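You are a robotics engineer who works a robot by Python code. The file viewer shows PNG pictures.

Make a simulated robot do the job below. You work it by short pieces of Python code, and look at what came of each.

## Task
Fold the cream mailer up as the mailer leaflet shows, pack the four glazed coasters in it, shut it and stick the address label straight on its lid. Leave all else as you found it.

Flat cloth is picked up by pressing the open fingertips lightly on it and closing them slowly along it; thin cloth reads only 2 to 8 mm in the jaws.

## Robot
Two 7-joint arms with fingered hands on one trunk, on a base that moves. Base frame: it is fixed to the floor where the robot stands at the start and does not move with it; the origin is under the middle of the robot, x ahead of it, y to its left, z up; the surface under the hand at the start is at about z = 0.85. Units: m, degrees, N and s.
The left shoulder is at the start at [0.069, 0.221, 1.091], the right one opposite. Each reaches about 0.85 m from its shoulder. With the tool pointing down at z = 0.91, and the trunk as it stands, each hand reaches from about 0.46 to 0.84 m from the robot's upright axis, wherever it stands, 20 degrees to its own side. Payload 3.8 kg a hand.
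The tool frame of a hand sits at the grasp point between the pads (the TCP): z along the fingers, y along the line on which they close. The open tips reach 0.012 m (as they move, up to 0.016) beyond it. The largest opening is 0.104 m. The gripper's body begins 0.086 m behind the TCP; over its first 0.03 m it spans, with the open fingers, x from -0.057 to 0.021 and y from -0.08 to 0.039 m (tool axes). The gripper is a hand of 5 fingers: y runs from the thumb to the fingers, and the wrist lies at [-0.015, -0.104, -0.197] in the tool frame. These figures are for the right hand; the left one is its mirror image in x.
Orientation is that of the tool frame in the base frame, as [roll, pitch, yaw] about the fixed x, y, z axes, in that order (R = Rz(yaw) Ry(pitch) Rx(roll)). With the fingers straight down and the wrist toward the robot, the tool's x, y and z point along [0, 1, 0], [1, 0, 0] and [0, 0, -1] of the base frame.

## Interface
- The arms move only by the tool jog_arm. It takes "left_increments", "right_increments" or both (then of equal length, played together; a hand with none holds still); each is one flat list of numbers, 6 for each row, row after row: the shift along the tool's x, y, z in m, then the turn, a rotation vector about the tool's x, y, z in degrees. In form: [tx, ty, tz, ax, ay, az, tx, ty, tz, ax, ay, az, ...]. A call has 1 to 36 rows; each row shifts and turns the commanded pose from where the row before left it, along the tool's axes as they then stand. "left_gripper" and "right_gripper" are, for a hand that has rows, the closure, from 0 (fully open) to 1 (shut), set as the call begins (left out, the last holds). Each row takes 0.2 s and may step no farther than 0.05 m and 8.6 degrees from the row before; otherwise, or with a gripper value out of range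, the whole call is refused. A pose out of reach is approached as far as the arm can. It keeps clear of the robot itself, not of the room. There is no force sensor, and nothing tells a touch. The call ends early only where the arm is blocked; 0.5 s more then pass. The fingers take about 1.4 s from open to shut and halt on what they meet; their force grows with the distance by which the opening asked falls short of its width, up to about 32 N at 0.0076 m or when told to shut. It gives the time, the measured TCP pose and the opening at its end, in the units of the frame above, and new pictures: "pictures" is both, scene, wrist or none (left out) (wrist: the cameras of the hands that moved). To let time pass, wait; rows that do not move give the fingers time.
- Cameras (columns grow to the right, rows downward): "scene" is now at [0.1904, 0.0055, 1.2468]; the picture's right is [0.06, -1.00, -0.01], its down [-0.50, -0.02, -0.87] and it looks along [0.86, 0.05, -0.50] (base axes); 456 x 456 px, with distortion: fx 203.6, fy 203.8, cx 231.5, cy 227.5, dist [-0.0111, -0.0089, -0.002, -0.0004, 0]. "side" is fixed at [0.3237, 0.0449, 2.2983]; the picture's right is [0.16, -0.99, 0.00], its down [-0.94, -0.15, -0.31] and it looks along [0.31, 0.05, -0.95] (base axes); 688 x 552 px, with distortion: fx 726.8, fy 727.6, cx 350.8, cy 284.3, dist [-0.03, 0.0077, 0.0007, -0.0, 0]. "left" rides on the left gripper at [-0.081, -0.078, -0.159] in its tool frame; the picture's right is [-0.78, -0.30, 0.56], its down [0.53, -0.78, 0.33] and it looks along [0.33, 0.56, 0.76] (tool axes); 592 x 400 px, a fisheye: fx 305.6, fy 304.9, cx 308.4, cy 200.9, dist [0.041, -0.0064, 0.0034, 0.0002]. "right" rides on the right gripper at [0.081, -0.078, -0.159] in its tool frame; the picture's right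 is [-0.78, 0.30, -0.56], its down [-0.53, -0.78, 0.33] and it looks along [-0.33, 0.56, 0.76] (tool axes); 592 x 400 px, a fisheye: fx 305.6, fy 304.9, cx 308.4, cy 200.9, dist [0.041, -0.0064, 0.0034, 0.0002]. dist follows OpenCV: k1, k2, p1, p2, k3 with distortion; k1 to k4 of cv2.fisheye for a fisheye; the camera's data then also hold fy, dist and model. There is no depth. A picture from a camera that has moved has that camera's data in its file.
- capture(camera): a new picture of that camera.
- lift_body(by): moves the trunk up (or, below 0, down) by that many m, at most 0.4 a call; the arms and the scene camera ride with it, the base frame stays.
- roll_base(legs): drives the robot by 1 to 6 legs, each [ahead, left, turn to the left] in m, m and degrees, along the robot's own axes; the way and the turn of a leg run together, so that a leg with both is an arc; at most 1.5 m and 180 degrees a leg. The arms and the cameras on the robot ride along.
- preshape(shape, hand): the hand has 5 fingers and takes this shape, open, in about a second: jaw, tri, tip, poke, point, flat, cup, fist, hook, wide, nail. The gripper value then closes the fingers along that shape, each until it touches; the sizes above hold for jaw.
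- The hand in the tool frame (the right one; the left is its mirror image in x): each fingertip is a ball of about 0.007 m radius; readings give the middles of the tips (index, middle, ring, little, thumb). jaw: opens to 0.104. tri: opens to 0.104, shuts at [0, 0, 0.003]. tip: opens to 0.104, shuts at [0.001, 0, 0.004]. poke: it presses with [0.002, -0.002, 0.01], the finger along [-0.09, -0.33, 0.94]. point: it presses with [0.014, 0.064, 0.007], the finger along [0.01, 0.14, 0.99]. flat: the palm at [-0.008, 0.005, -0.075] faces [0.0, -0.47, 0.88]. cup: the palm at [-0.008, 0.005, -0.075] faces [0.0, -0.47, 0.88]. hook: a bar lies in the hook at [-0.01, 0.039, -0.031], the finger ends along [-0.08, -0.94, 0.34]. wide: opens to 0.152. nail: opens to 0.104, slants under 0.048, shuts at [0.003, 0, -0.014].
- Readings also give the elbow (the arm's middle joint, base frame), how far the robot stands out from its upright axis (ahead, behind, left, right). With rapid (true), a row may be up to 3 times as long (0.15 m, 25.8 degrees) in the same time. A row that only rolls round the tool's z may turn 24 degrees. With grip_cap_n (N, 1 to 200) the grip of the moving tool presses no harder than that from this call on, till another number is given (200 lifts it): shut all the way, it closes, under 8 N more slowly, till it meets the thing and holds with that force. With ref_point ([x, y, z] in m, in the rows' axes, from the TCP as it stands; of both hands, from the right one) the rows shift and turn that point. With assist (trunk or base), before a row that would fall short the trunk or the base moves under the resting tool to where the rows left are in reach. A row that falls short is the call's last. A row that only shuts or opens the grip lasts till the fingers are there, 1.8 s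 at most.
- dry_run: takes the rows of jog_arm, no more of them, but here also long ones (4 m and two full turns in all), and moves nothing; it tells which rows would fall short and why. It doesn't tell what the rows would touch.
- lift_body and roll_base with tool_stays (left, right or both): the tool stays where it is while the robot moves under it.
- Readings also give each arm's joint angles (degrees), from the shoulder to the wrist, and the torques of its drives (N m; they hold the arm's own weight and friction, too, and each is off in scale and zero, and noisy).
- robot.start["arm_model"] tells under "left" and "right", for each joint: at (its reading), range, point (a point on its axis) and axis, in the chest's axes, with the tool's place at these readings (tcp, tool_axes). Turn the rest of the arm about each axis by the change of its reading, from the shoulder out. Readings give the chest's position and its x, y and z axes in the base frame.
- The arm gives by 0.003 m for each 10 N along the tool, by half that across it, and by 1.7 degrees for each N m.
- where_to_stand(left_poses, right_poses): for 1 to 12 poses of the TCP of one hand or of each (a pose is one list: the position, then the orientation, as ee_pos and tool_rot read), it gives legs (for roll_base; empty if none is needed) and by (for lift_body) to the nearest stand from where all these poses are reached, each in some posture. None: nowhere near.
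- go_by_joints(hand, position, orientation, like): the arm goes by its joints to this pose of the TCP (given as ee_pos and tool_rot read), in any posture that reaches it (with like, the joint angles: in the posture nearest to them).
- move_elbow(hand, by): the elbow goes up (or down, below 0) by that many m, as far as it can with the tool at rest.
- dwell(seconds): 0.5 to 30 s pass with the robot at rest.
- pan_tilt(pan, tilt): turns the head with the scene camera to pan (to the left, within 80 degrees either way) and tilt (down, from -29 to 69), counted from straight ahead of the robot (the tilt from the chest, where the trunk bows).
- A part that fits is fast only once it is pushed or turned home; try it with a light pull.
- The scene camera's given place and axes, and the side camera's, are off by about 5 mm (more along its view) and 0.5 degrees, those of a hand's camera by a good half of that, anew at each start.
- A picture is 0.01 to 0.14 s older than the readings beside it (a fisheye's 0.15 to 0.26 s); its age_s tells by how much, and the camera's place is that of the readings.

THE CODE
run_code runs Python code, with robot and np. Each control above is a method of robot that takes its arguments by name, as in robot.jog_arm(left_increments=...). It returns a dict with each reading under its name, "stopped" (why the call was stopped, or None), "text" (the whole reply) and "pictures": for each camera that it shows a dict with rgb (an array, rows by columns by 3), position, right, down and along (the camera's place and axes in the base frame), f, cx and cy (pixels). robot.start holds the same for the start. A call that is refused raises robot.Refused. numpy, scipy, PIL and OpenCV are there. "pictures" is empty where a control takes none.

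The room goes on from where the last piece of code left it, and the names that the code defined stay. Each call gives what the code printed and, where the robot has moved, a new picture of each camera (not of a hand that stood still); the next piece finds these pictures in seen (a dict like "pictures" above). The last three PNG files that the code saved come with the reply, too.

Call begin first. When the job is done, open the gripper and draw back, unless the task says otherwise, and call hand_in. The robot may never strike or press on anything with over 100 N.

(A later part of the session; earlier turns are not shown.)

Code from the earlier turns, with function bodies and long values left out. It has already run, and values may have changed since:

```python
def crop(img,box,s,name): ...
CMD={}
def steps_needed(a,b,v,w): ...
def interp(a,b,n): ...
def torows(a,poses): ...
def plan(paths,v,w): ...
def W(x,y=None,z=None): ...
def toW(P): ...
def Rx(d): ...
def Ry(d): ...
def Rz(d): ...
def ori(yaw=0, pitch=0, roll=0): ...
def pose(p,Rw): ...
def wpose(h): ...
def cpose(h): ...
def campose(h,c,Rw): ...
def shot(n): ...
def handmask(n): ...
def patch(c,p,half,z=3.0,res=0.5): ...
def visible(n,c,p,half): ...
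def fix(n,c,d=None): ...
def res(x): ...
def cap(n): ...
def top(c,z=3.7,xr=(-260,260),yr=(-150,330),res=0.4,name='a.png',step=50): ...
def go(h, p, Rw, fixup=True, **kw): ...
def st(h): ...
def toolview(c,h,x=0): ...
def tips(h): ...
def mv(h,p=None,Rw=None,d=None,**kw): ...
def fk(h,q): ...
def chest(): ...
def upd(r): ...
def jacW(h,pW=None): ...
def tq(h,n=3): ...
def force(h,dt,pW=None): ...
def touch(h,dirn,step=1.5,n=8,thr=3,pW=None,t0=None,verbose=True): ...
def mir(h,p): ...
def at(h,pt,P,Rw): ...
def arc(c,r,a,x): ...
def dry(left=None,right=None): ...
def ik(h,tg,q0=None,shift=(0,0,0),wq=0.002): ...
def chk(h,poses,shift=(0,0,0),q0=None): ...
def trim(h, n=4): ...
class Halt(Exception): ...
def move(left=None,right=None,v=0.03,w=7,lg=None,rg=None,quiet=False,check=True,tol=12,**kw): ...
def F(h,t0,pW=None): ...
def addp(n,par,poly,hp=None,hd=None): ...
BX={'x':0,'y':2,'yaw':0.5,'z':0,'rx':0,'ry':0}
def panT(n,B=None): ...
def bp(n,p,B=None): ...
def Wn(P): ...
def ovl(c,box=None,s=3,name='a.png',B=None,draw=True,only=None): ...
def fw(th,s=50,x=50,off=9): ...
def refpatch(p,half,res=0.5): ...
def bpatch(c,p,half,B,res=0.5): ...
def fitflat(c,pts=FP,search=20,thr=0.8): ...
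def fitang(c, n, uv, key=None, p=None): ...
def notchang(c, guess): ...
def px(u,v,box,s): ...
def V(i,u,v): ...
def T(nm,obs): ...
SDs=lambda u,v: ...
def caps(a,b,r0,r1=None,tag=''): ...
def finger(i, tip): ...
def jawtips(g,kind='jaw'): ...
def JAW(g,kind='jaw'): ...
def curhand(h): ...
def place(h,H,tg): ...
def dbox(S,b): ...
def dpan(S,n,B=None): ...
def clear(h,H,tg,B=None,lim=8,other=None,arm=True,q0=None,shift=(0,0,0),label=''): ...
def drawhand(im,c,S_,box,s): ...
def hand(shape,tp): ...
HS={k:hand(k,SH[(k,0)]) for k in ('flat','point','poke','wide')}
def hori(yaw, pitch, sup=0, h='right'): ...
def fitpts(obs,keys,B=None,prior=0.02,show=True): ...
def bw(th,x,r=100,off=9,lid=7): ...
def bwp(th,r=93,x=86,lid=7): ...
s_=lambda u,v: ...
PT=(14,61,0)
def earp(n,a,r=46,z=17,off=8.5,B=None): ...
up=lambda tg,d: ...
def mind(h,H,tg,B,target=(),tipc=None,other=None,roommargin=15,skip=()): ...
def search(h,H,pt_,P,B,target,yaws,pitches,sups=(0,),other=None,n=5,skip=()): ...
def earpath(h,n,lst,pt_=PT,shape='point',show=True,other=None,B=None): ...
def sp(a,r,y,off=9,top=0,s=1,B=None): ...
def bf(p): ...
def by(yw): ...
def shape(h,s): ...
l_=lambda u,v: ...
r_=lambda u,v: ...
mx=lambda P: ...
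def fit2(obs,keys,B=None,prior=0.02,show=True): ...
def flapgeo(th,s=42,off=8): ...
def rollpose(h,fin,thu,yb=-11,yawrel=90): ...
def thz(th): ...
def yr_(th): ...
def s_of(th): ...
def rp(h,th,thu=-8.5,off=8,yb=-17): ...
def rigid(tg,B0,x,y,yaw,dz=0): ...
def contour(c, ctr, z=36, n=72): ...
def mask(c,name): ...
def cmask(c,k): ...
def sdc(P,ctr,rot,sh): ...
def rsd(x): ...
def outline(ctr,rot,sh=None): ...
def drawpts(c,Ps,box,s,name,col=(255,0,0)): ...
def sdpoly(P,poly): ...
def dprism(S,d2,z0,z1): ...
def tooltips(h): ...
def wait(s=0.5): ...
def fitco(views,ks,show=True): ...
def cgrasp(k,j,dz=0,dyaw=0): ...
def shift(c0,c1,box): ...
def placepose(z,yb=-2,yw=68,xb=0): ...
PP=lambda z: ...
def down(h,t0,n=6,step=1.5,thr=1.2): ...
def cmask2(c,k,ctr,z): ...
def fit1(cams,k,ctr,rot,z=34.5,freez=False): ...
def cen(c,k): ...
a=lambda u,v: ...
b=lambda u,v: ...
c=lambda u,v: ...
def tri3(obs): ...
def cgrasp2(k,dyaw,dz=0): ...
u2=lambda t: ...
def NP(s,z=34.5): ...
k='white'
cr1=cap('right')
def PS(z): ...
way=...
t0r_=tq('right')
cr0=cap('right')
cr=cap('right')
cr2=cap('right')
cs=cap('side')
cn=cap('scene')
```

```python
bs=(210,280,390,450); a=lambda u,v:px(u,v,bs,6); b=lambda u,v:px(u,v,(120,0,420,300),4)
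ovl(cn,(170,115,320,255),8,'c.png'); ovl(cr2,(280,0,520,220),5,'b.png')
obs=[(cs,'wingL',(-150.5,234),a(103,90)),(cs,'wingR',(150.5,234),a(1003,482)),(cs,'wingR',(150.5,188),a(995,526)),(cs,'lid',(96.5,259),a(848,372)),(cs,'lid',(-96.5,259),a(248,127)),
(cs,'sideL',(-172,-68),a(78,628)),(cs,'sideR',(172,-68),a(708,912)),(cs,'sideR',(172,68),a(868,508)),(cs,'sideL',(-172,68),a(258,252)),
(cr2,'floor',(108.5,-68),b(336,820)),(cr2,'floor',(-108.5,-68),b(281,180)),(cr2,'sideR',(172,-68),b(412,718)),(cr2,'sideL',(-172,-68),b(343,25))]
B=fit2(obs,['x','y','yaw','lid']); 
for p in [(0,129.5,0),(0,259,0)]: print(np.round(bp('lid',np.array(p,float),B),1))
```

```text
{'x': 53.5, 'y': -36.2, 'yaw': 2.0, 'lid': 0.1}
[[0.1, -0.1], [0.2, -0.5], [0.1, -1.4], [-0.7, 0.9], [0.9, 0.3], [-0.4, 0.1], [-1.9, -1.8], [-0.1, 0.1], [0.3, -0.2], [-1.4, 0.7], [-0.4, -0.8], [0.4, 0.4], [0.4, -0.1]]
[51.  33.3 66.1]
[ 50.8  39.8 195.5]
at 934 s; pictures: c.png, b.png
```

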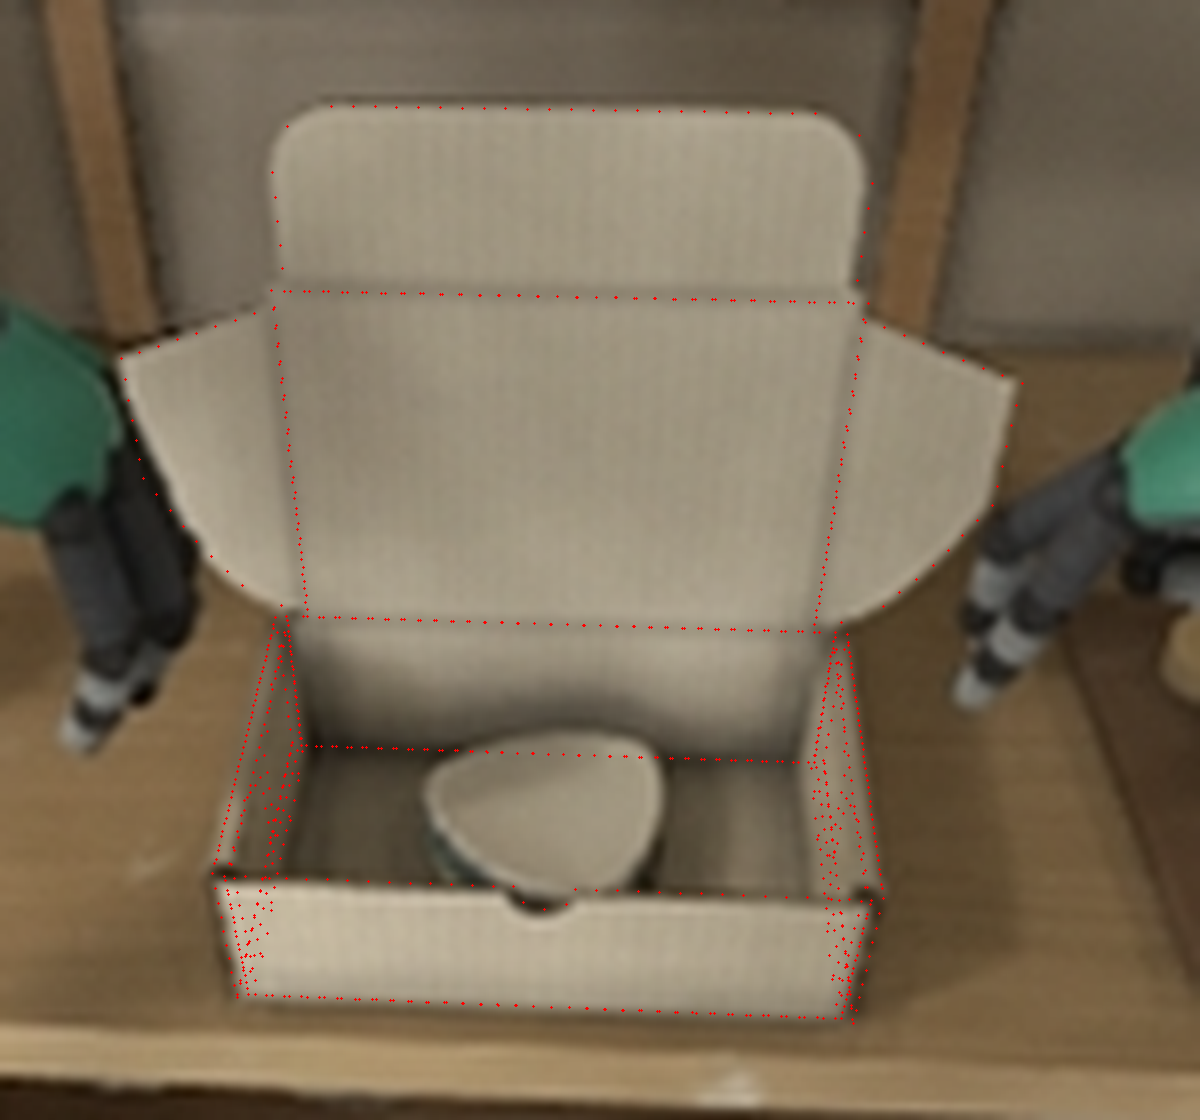

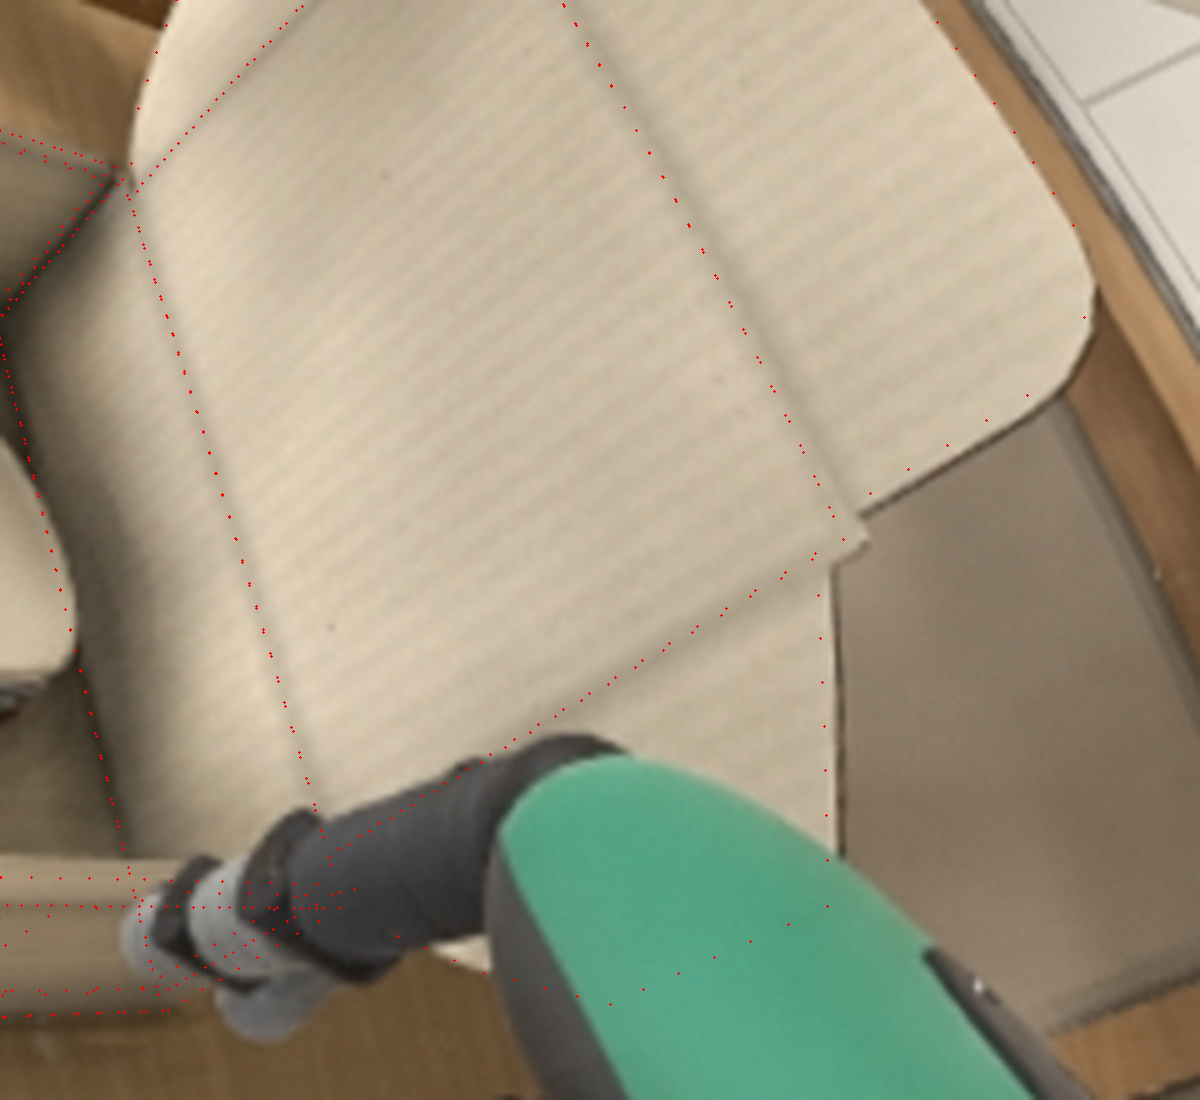

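```python
BX.update(B); BX.update(wingR=1,wingL=0)
BA=dict(BX,lid=3)
Psup=bp('lid',np.array([80,129.5+92,8.5]),BA); print(Psup)
for yw,pt_ in [(45,45),(55,45),(45,60),(55,55),(35,50)]:
    tg=at('right',PT,Psup,ori(by(yw),pt_))
    print(yw,pt_,end=''); clear('right',HS['point'],tg,dict(BA,tuck=103),lim=14)
SUP=at('right',PT,Psup,ori(by(48),52)); OR=place('right',HS['point'],SUP)
mtip=jawtips(0.0)[1]
def tk(tau,s=45,x=25,off=8.3,B=None): return bp('tuck',np.array([x,259+s,-off]),dict(BA if B is None else B,tuck=tau))
def tkpose(tau,off=8.3): return at('left',mtip,tk(tau,off=off),ori(by(0),np.interp(tau,[0,45,100],[8,22,25])))
for tau in (0,20,45,70,90,103):
    print(tau,end=''); clear('left',JAW(0.0),tkpose(tau),dict(BA,tuck=tau),other=OR,lim=10)
chk('left',[up(tkpose(0,25),(0,0,40)),tkpose(0),tkpose(103)])
```

```text
[131.2956  27.6387 158.1134]
45 45 r [172, 8, 115] q[34, 31, -23, 96, 83, -35, -41] lid/i -0; tuck/i 4; wingR/i 8
55 45 r [175, 16, 115] q[39, 25, -17, 84, 94, -50, -58] lid/i -0; tuck/i 6; wingR/r -2
45 60 r [163, 17, 105] q[26, 12, -7, 88, 97, -41, -74] lid/i -0; tuck/i 11; wingR/r 7
55 55 r [168, 20, 108] q[34, 16, -9, 80, 100, -52, -73] lid/i -0; tuck/i 11; wingR/r -3
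35 50 r [166, 5, 111] q[27, 30, -24, 103, 61, -22, -23] lid/i -0; tuck/i 3; wingR/i 9
0 l [89, -17, 236] q[72, 4, -41, 91, 15, -104, 44] tuck/i -5
20 l [89, -32, 230] q[66, 5, -42, 100, 8, -103, 44] tuck/i -2
45 l [90, -48, 215] q[58, 7, -44, 109, -3, -100, 45] tuck/i -2
70 l [90, -61, 199] q[54, 8, -45, 113, -6, -99, 46] tuck/i -1
90 l [91, -67, 183] q[50, 8, -46, 114, -9, -97, 46] tuck/m -0
103 l [91, -67, 172] q[48, 9, -47, 115, -11, -96, 47] tuck/m -0
l [ 88.  -0. 276.] e 0.0 0.0 [  80.    3.  -41.   84.   19. -104.   43.] elbow [-131. -277.  248.] wr [  78. -132.  457.]
l [ 89. -17. 236.] e 0.0 0.0 [  73.    6.  -43.   91.   18. -104.   46.] elbow [-143. -286.  216.] wr [  78. -148.  417.]
l [ 91. -67. 172.] e 0.0 0.0 [ 58.  17. -55. 115.  -1. -97.  58.] elbow [-195. -328.  149.] wr [  82. -246.  306.]
at 934 s; pictures: none, as the robot has not moved
```

```python
SUP=at('right',PT,Psup,ori(by(40),58)); OR=place('right',HS['point'],SUP)
clear('right',HS['point'],SUP,dict(BA,tuck=103),lim=14)
GT=0.35; mtip=jawtips(GT)[1]
def tkpose(tau,off=8.3): return at('left',mtip,tk(tau,s=np.interp(tau,[0,50],[48,44]),off=off),ori(by(0),np.interp(tau,[0,45,100],[12,25,30])))
for tau in (0,20,45,70,90,103):
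    print(tau,end=''); clear('left',JAW(GT),tkpose(tau),dict(BA,tuck=tau),other=OR,lim=10)
preL=tkpose(0,24); clear('left',JAW(GT),preL,BX,lim=20); clear('left',JAW(GT),up(preL,(0,0,35)),BX,lim=20)
preR=up(SUP,(12,-25,0))
move(right=pose((260,-110,150),ori(45,35)),v=0.03); shape('right','point')
move(right=[up(preR,(25,-25,10)),preR],v=0.015); trim('right')
move(left=[pose((-80,-120,200),ori(-50,5)),pose((0,-90,290),ori(-15,12)),up(preL,(0,-10,45))],v=0.03,lg=GT)
move(left=up(preL,(0,0,30)),v=0.01); trim('left'); print(np.round(tips('left'),1).tolist(), np.round(tips('right')[0],1))
cs=cap('side'); cl=cap('left'); cr=cap('right'); cn=cap('scene')
ovl(cr,(130,30,430,330),4,'b.png'); ovl(cl,(160,80,460,380),4,'a.png')
```

```text
r [163, 13, 106] q[24, 18, -13, 94, 92, -30, -65] lid/i -0; tuck/i 9; wingR/i 8
0 l [88, 2, 239] q[71, 4, -41, 90, 12, -100, 43] tuck/i -2
20 l [89, -14, 233] q[66, 5, -42, 98, 5, -99, 44] tuck/i -1
45 l [89, -30, 219] q[58, 7, -43, 107, -5, -96, 45] tuck/i -1
70 l [90, -43, 203] q[53, 8, -45, 111, -9, -94, 45] tuck/i -1
90 l [90, -48, 187] q[49, 8, -46, 113, -13, -92, 46] tuck/i -0
103 l [90, -48, 177] q[47, 9, -46, 113, -15, -90, 47] tuck/m -0
 l [88, 17, 239] q[73, 4, -42, 86, 13, -97, 43] tuck/i 5
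 l [88, 17, 274] q[78, 3, -41, 83, 16, -99, 42] 
right at [ 259.8 -109.   150.5] dev [-0.2  1.   0.5] [-0.   0.1  0.2] w 0.0972 q [14.4, 64.5, -8.8, 122.9, 88.4, -32.8, -20.8]
right at [175.  -10.9 105.5] dev [-0.4  1.1 -0.9] [-0.3  0.3  0.2] w 0.0 q [21.1, 27.6, -17.7, 99.9, 100.3, -23.2, -65.1]
right trim [ 0.   0.6 -0.9] [-0.3  0.2  0.1]
left at [ 88.5   7.6 285.8] dev [0.9 0.3 1.9] [-0.  0. -0.] w 0.0685 q [86.4, 10.1, -51.9, 84.8, 28.6, -98.1, 51.0]
left at [ 87.3  17.2 268.5] dev [-0.3 -0.  -0.4] [ 0.1 -0.1 -0.1] w 0.0685 q [86.9, 11.9, -55.2, 83.9, 30.6, -94.6, 52.6]
left trim [-1.4  0.   0.5] [ 0.1 -0.1 -0.1]
[[92.3, 57.7, 272.7], [74.8, 56.6, 273.6], [57.2, 56.5, 276.3], [42.7, 55.6, 289.9], [89.2, -24.0, 257.7]] [142.7   3.4 160. ]
at 953 s; pictures: scene, right, left, side, b.png, a.png
```

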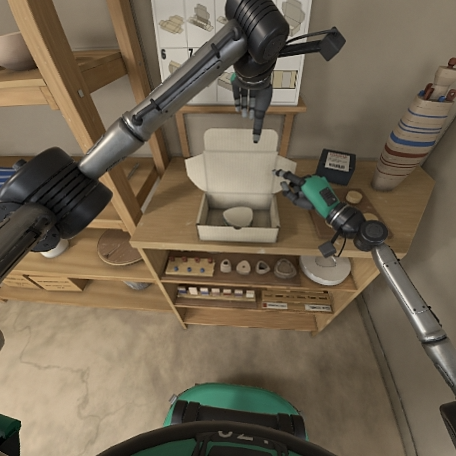

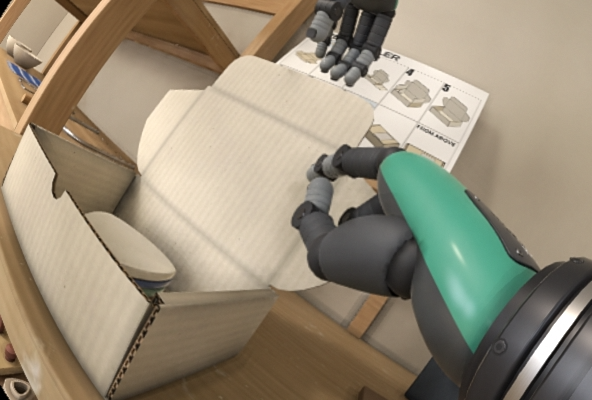

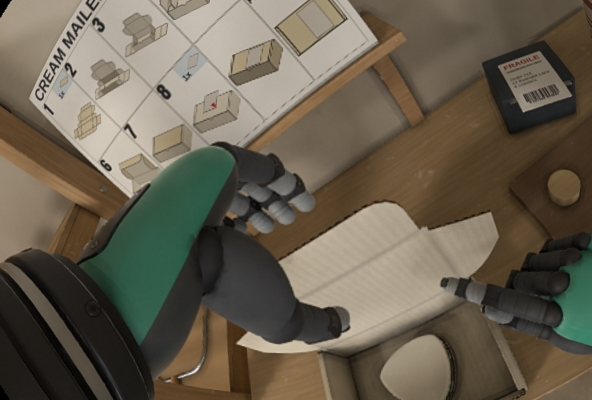

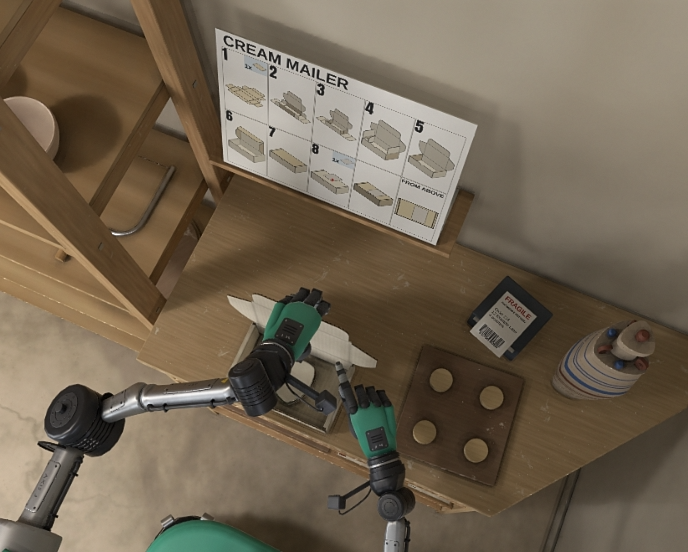

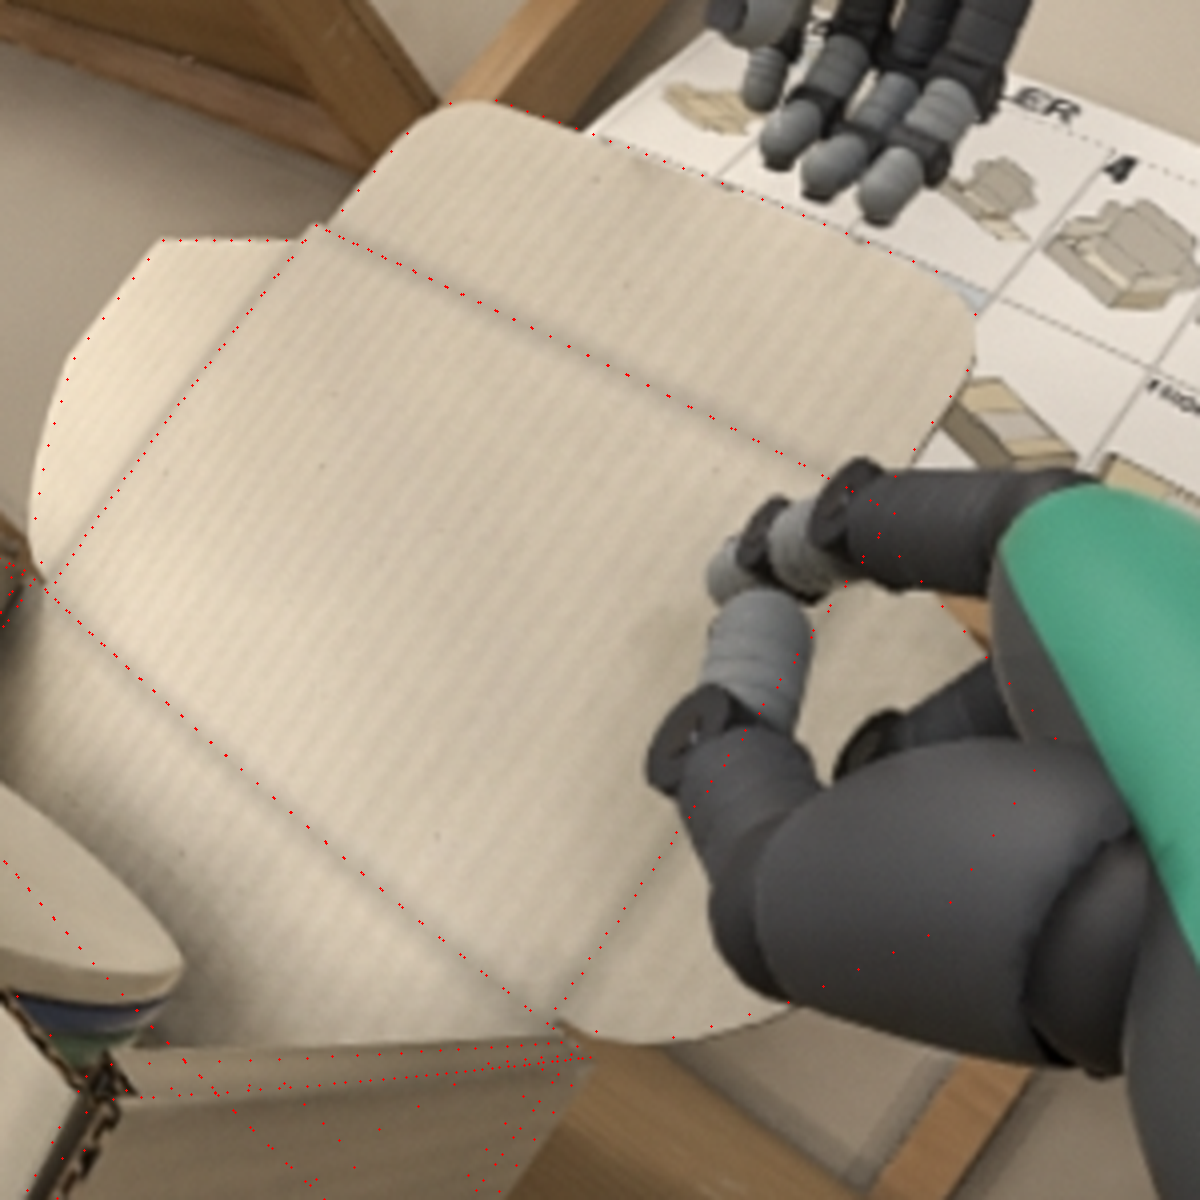

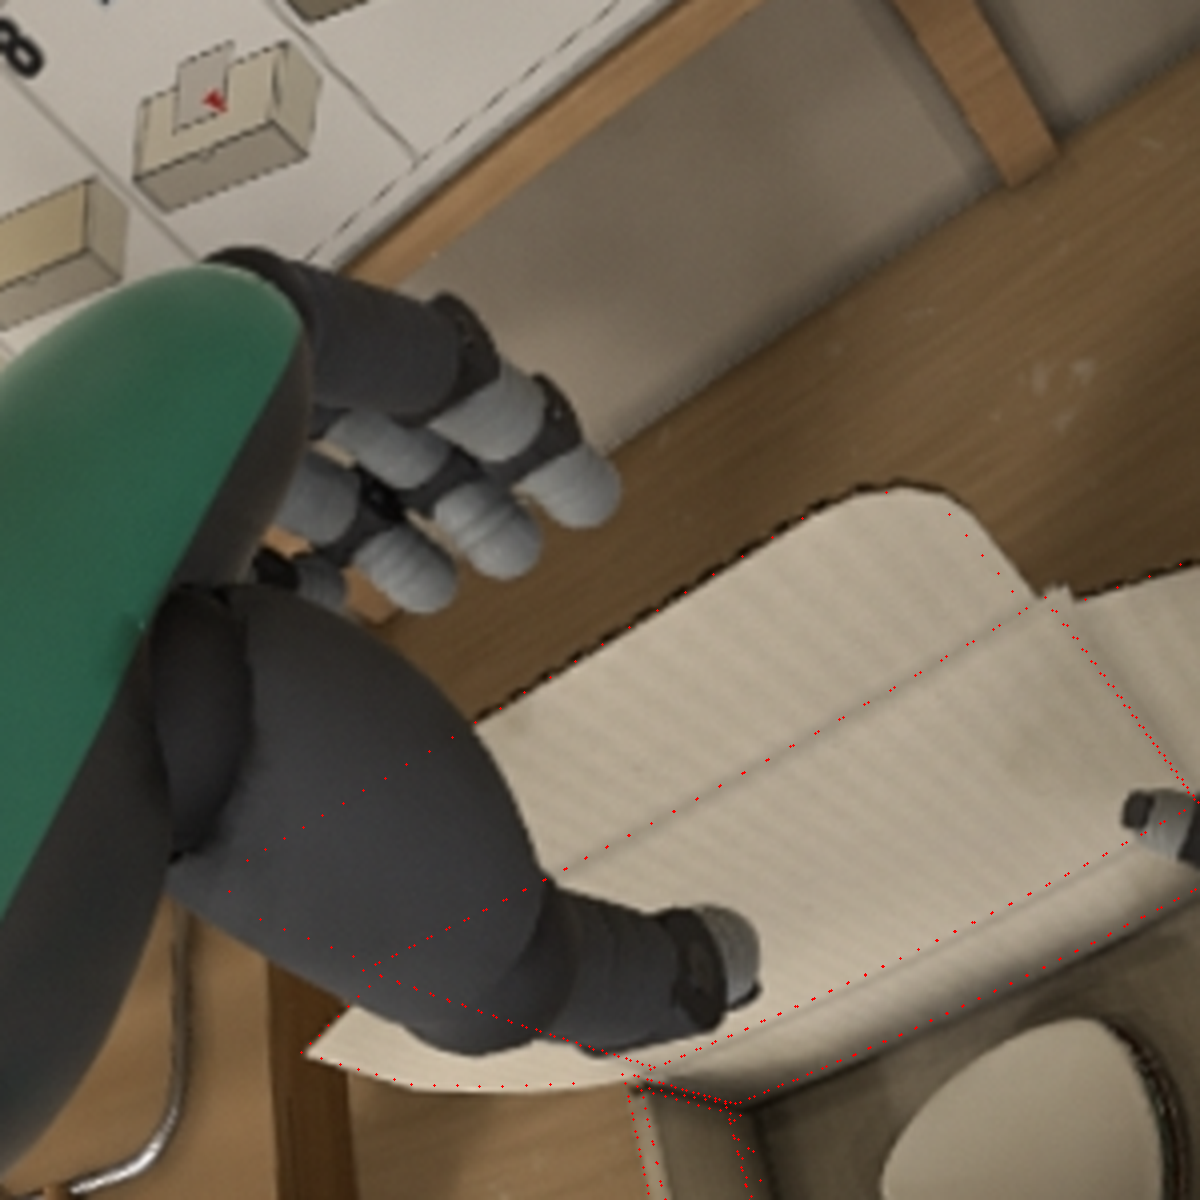

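```python
cLeaf=cl
move(right=SUP,v=0.008)
move(left=preL,v=0.008)
t0l_=tq('left'); t0r_=tq('right')
move(left=[tkpose(t) for t in (0,10,20,30,40,50)],v=0.005,w=3)
print(F('left',t0l_),F('right',t0r_))
BA['tuck']=50
cs=cap('side'); cl=cap('left'); cr=cap('right'); cn=cap('scene')
ovl(cr,(130,30,430,330),4,'b.png',B=BA); ovl(cl,(200,100,500,400),4,'a.png',B=BA); ovl(cs,(210,280,390,450),6,'c.png',B=BA)
```

```text
right at [163.4  13.2 105.6] dev [ 0.1  0.2 -0.8] [-0.2 -0.2  0.2] w 0.0 q [26.2, 25.3, -20.0, 94.7, 99.3, -23.4, -65.4]
left at [ 88.1  16.3 239.2] dev [ 0.5 -1.   0.3] [ 0.1 -0.1 -0.1] w 0.0685 q [84.1, 13.4, -57.2, 86.1, 29.4, -92.6, 54.7]
left at [ 90.9 -33.7 217.9] dev [ 1.5 -0.8  1.8] [ 0.1 -0.3 -0.1] w 0.0694 q [77.2, 21.2, -64.0, 108.1, 15.3, -93.9, 66.7]
[0.5 1.2 3.4] [ 0.7 -4.7 -2.3]
at 962 s; pictures: scene, right, left, side, b.png, a.png, c.png
```

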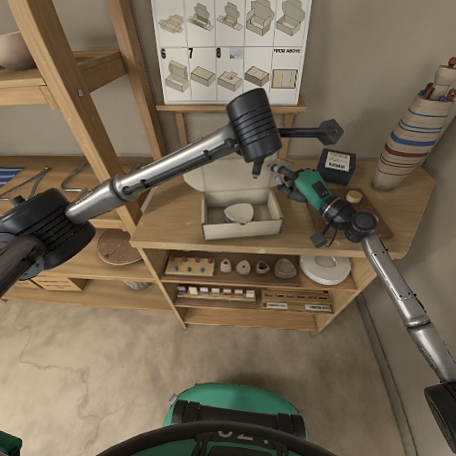

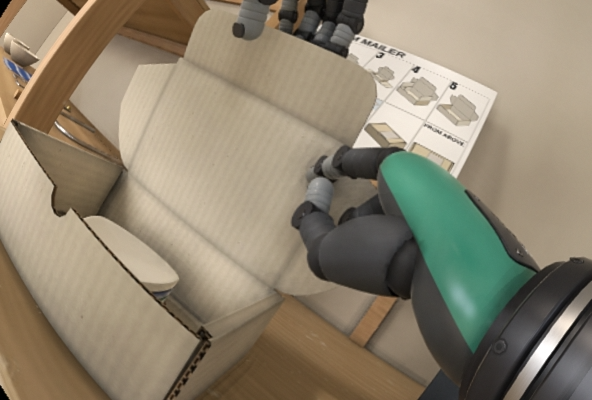

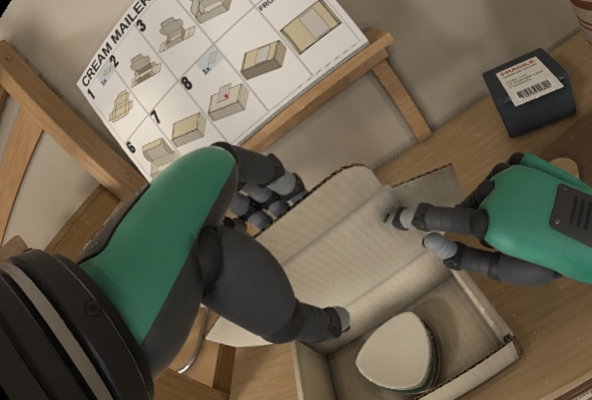

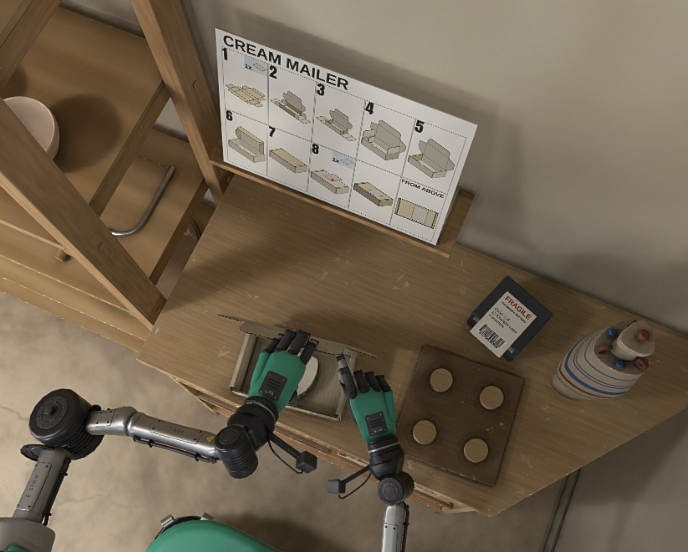

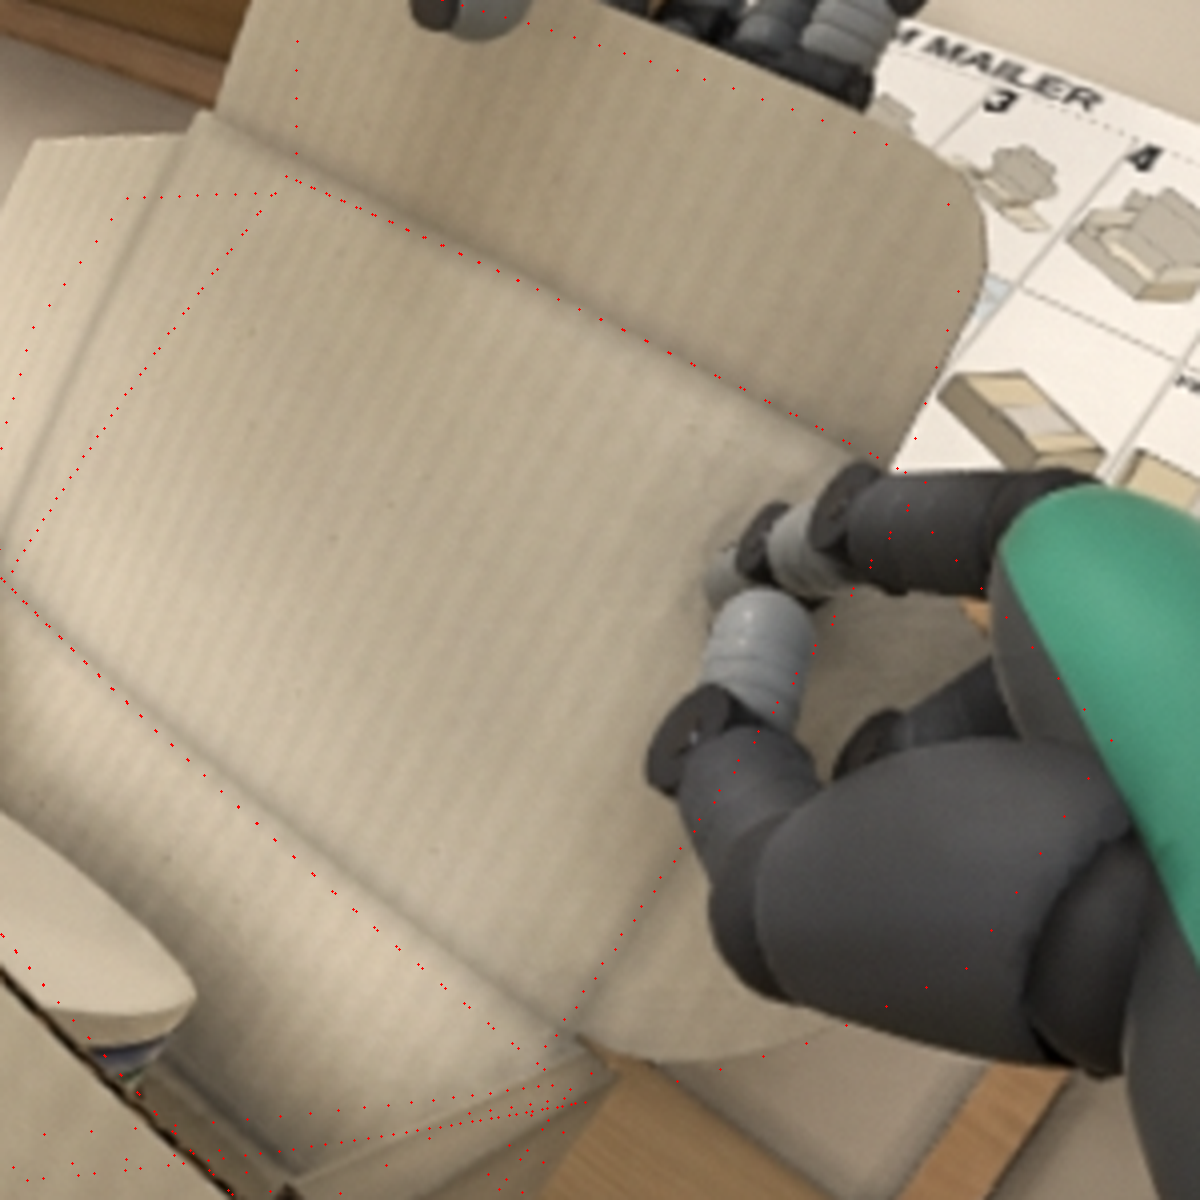

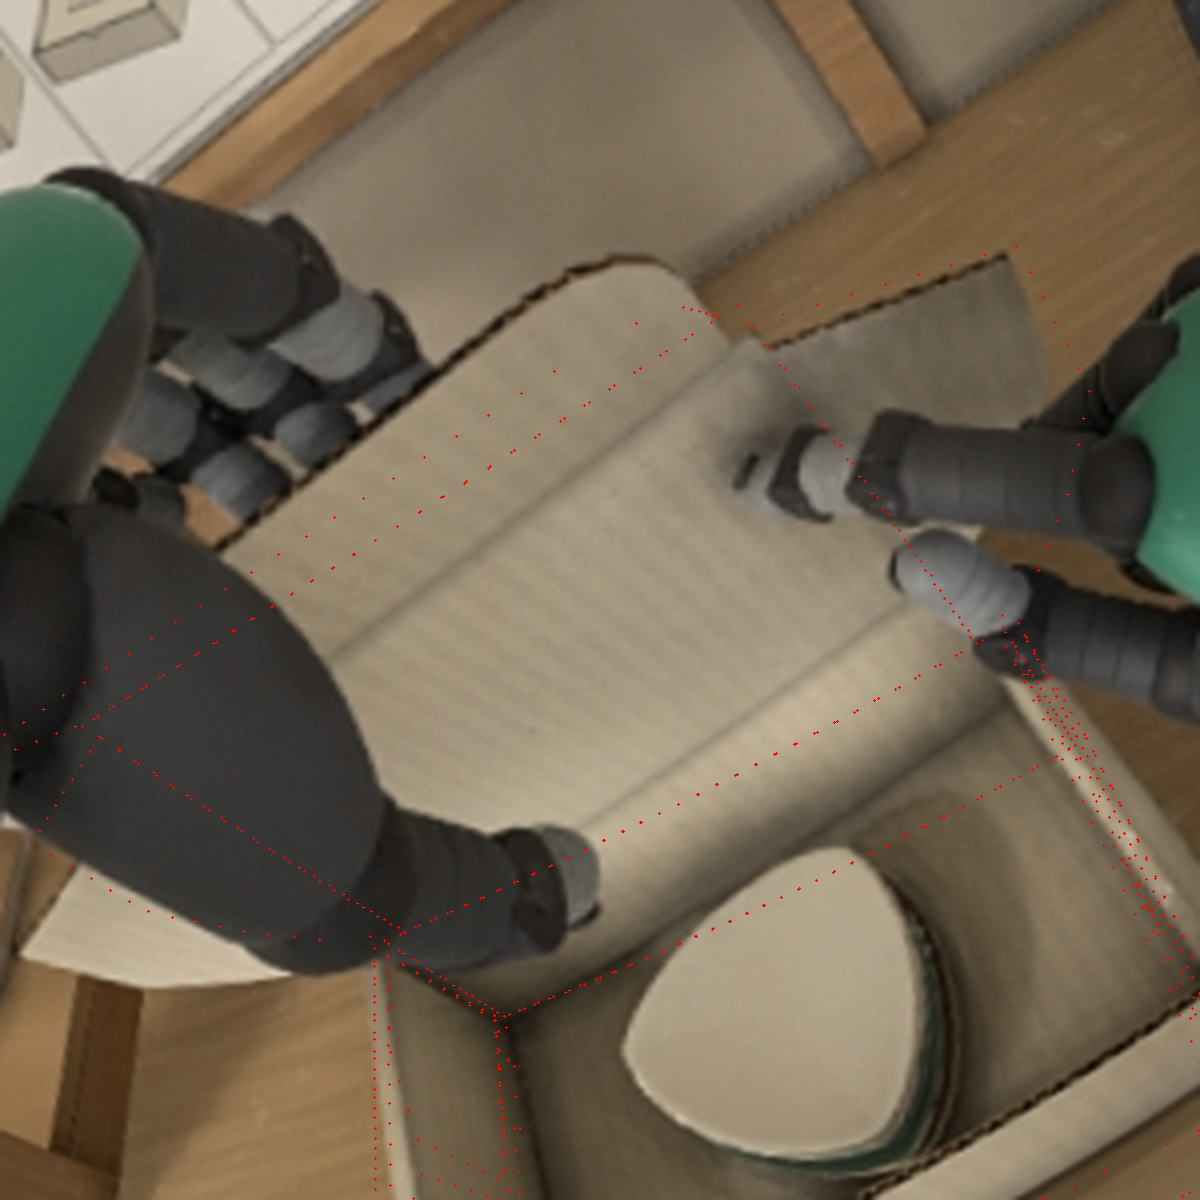

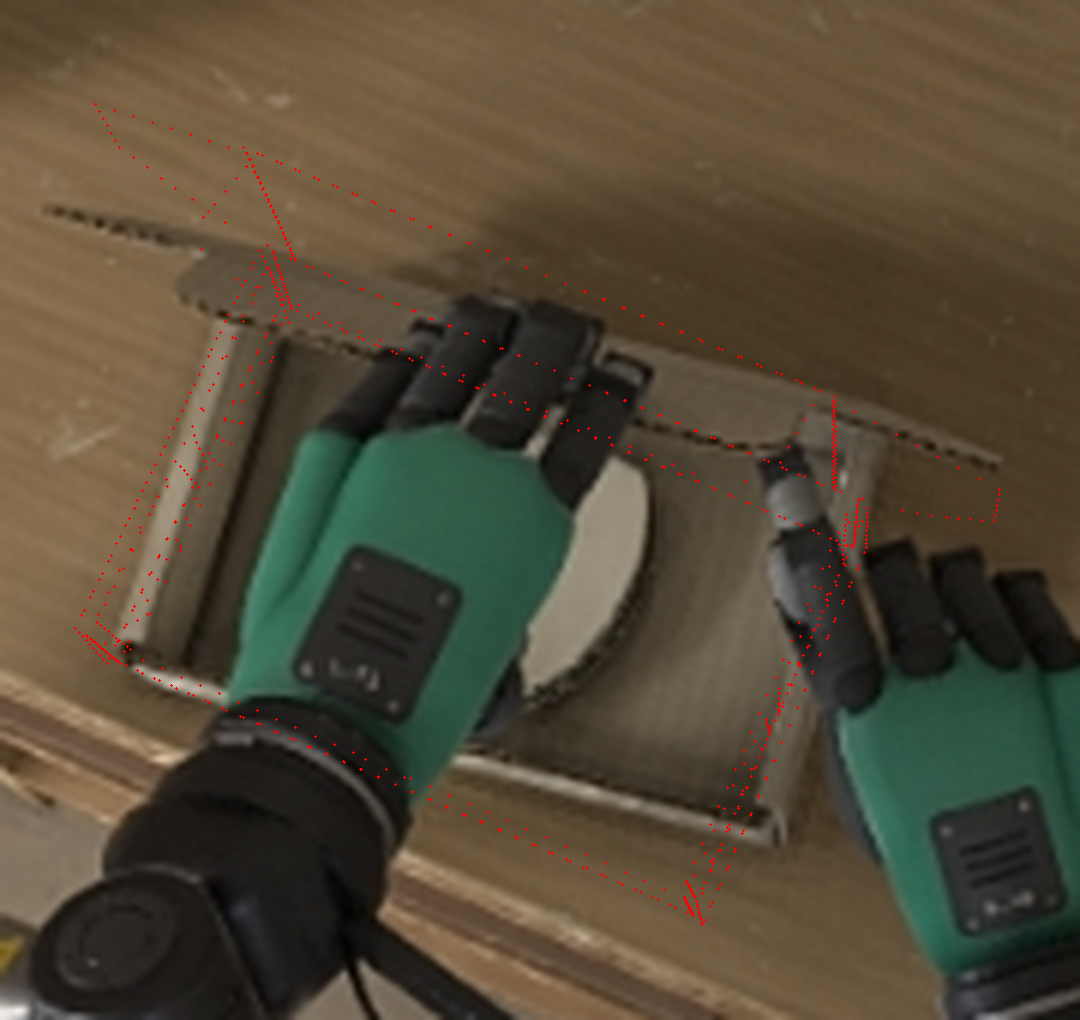

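```python
bs=(210,280,390,450); a=lambda u,v:px(u,v,bs,6); b=lambda u,v:px(u,v,(130,30,430,330),4); c=lambda u,v:px(u,v,(200,100,500,400),4)
obs=[(cs,'wingL',(-150.5,234),a(45,207)),(cs,'wingR',(150.5,234),a(1000,462)),(cs,'sideL',(-172,-68),a(115,650)),(cs,'sideR',(172,-68),a(785,835)),(cs,'sideR',(172,68),a(882,425)),
(cr,'wingL',(-150.5,234),b(35,142)),(cr,'lid',(-96.5,259),b(203,113)),(cr,'lid',(96.5,129.5),b(570,1032)),(cr,'front',(-104.5,-129.5),(13,123)),(cr,'front',(104.5,-129.5),(203,340)),
(cl,'wingR',(150.5,234),c(1008,257)),(cl,'lid',(96.5,259),c(752,338)),(cl,'wingL',(-150.5,188),c(20,955)),(cl,'front',(104.5,-129.5),(515,341)),(cl,'tuck',(72,317),c(575,268)),(cs,'tuck',(-86,311),a(180,290))]
B=fit2(obs,['x','y','yaw','lid','tuck'],dict(BA,yaw=10,lid=15,tuck=20))
ovl(cr,(0,0,400,400),3,'b.png',B=B); ovl(cs,bs,6,'c.png',B=B)
```

```text
{'x': 59.6, 'y': -21.8, 'yaw': 10.6, 'lid': 18.7, 'tuck': 7.0}
[[0.9, 1.7], [1.1, 0.8], [1.6, 0.8], [-0.5, -0.9], [1.4, -0.8], [1.4, -0.6], [0.3, -0.0], [1.0, 3.2], [-0.5, -0.8], [-2.5, -0.4], [-1.0, -2.9], [2.0, -0.1], [31.2, 7.1], [-4.8, -4.0], [-12.6, 0.9], [2.1, 0.3]]
at 962 s; pictures: b.png, c.png
```

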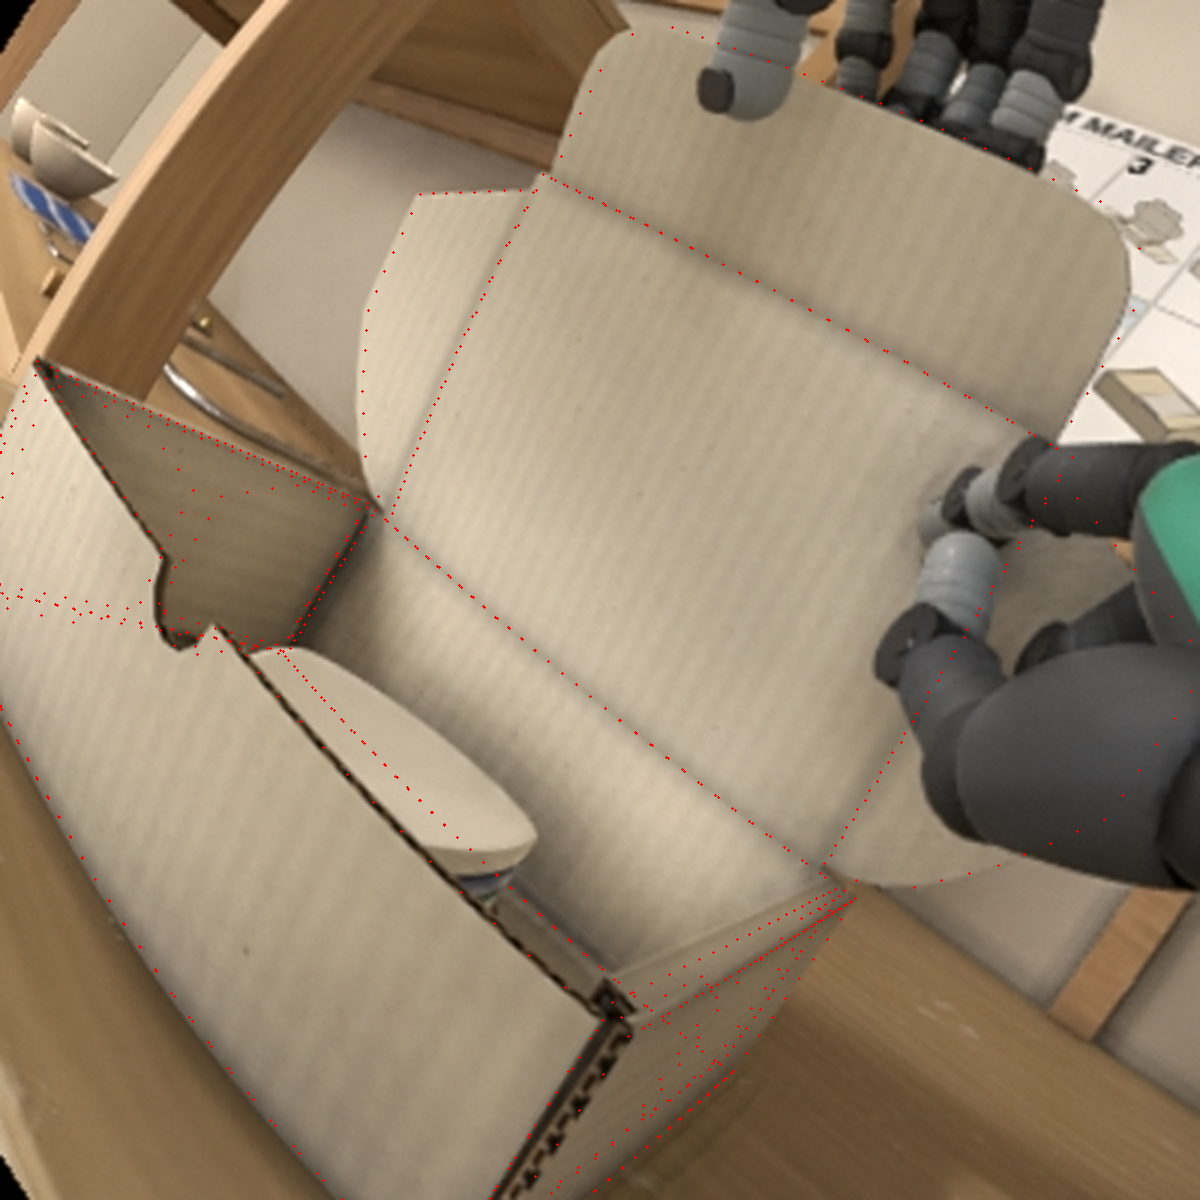

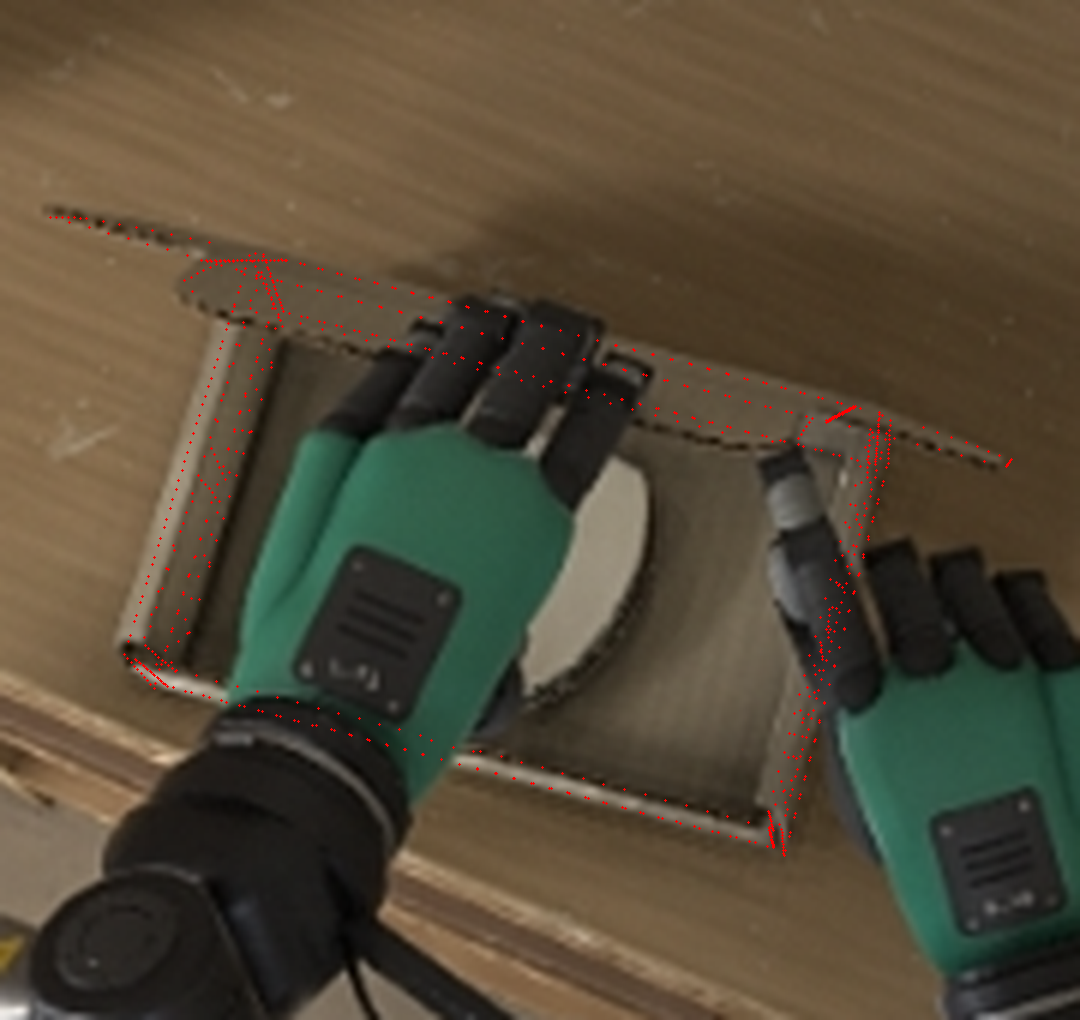

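```python
BX.update(B)
move(left=up(CMD['left'],(-3,22,6)),v=0.005)
move(left=up(CMD['left'],(-3,18,6)),v=0.006); wait()
cs=cap('side'); cl=cap('left'); cr=cap('right'); cn=cap('scene')
Bt=dict(BX,lid=9,tuck=2)
ovl(cr,(0,0,400,400),3,'b.png',B=Bt); ovl(cs,bs,6,'c.png',B=Bt); ovl(cl,(250,100,550,400),4,'a.png',B=Bt)
```

```text
left at [ 87.  -11.5 222.5] dev [ 0.6 -0.7  0.4] [-0.3 -0.2 -0.1] w 0.0677 q [78.2, 20.4, -63.0, 103.5, 16.4, -91.1, 64.5]
left at [ 85.5   6.2 229. ] dev [ 2.1 -0.9  0.9] [-0.3 -0.2 -0.1] w 0.0706 q [79.2, 19.5, -62.2, 99.7, 17.0, -88.8, 62.8]
at 965 s; pictures: scene, left, side, b.png, c.png, a.png
```

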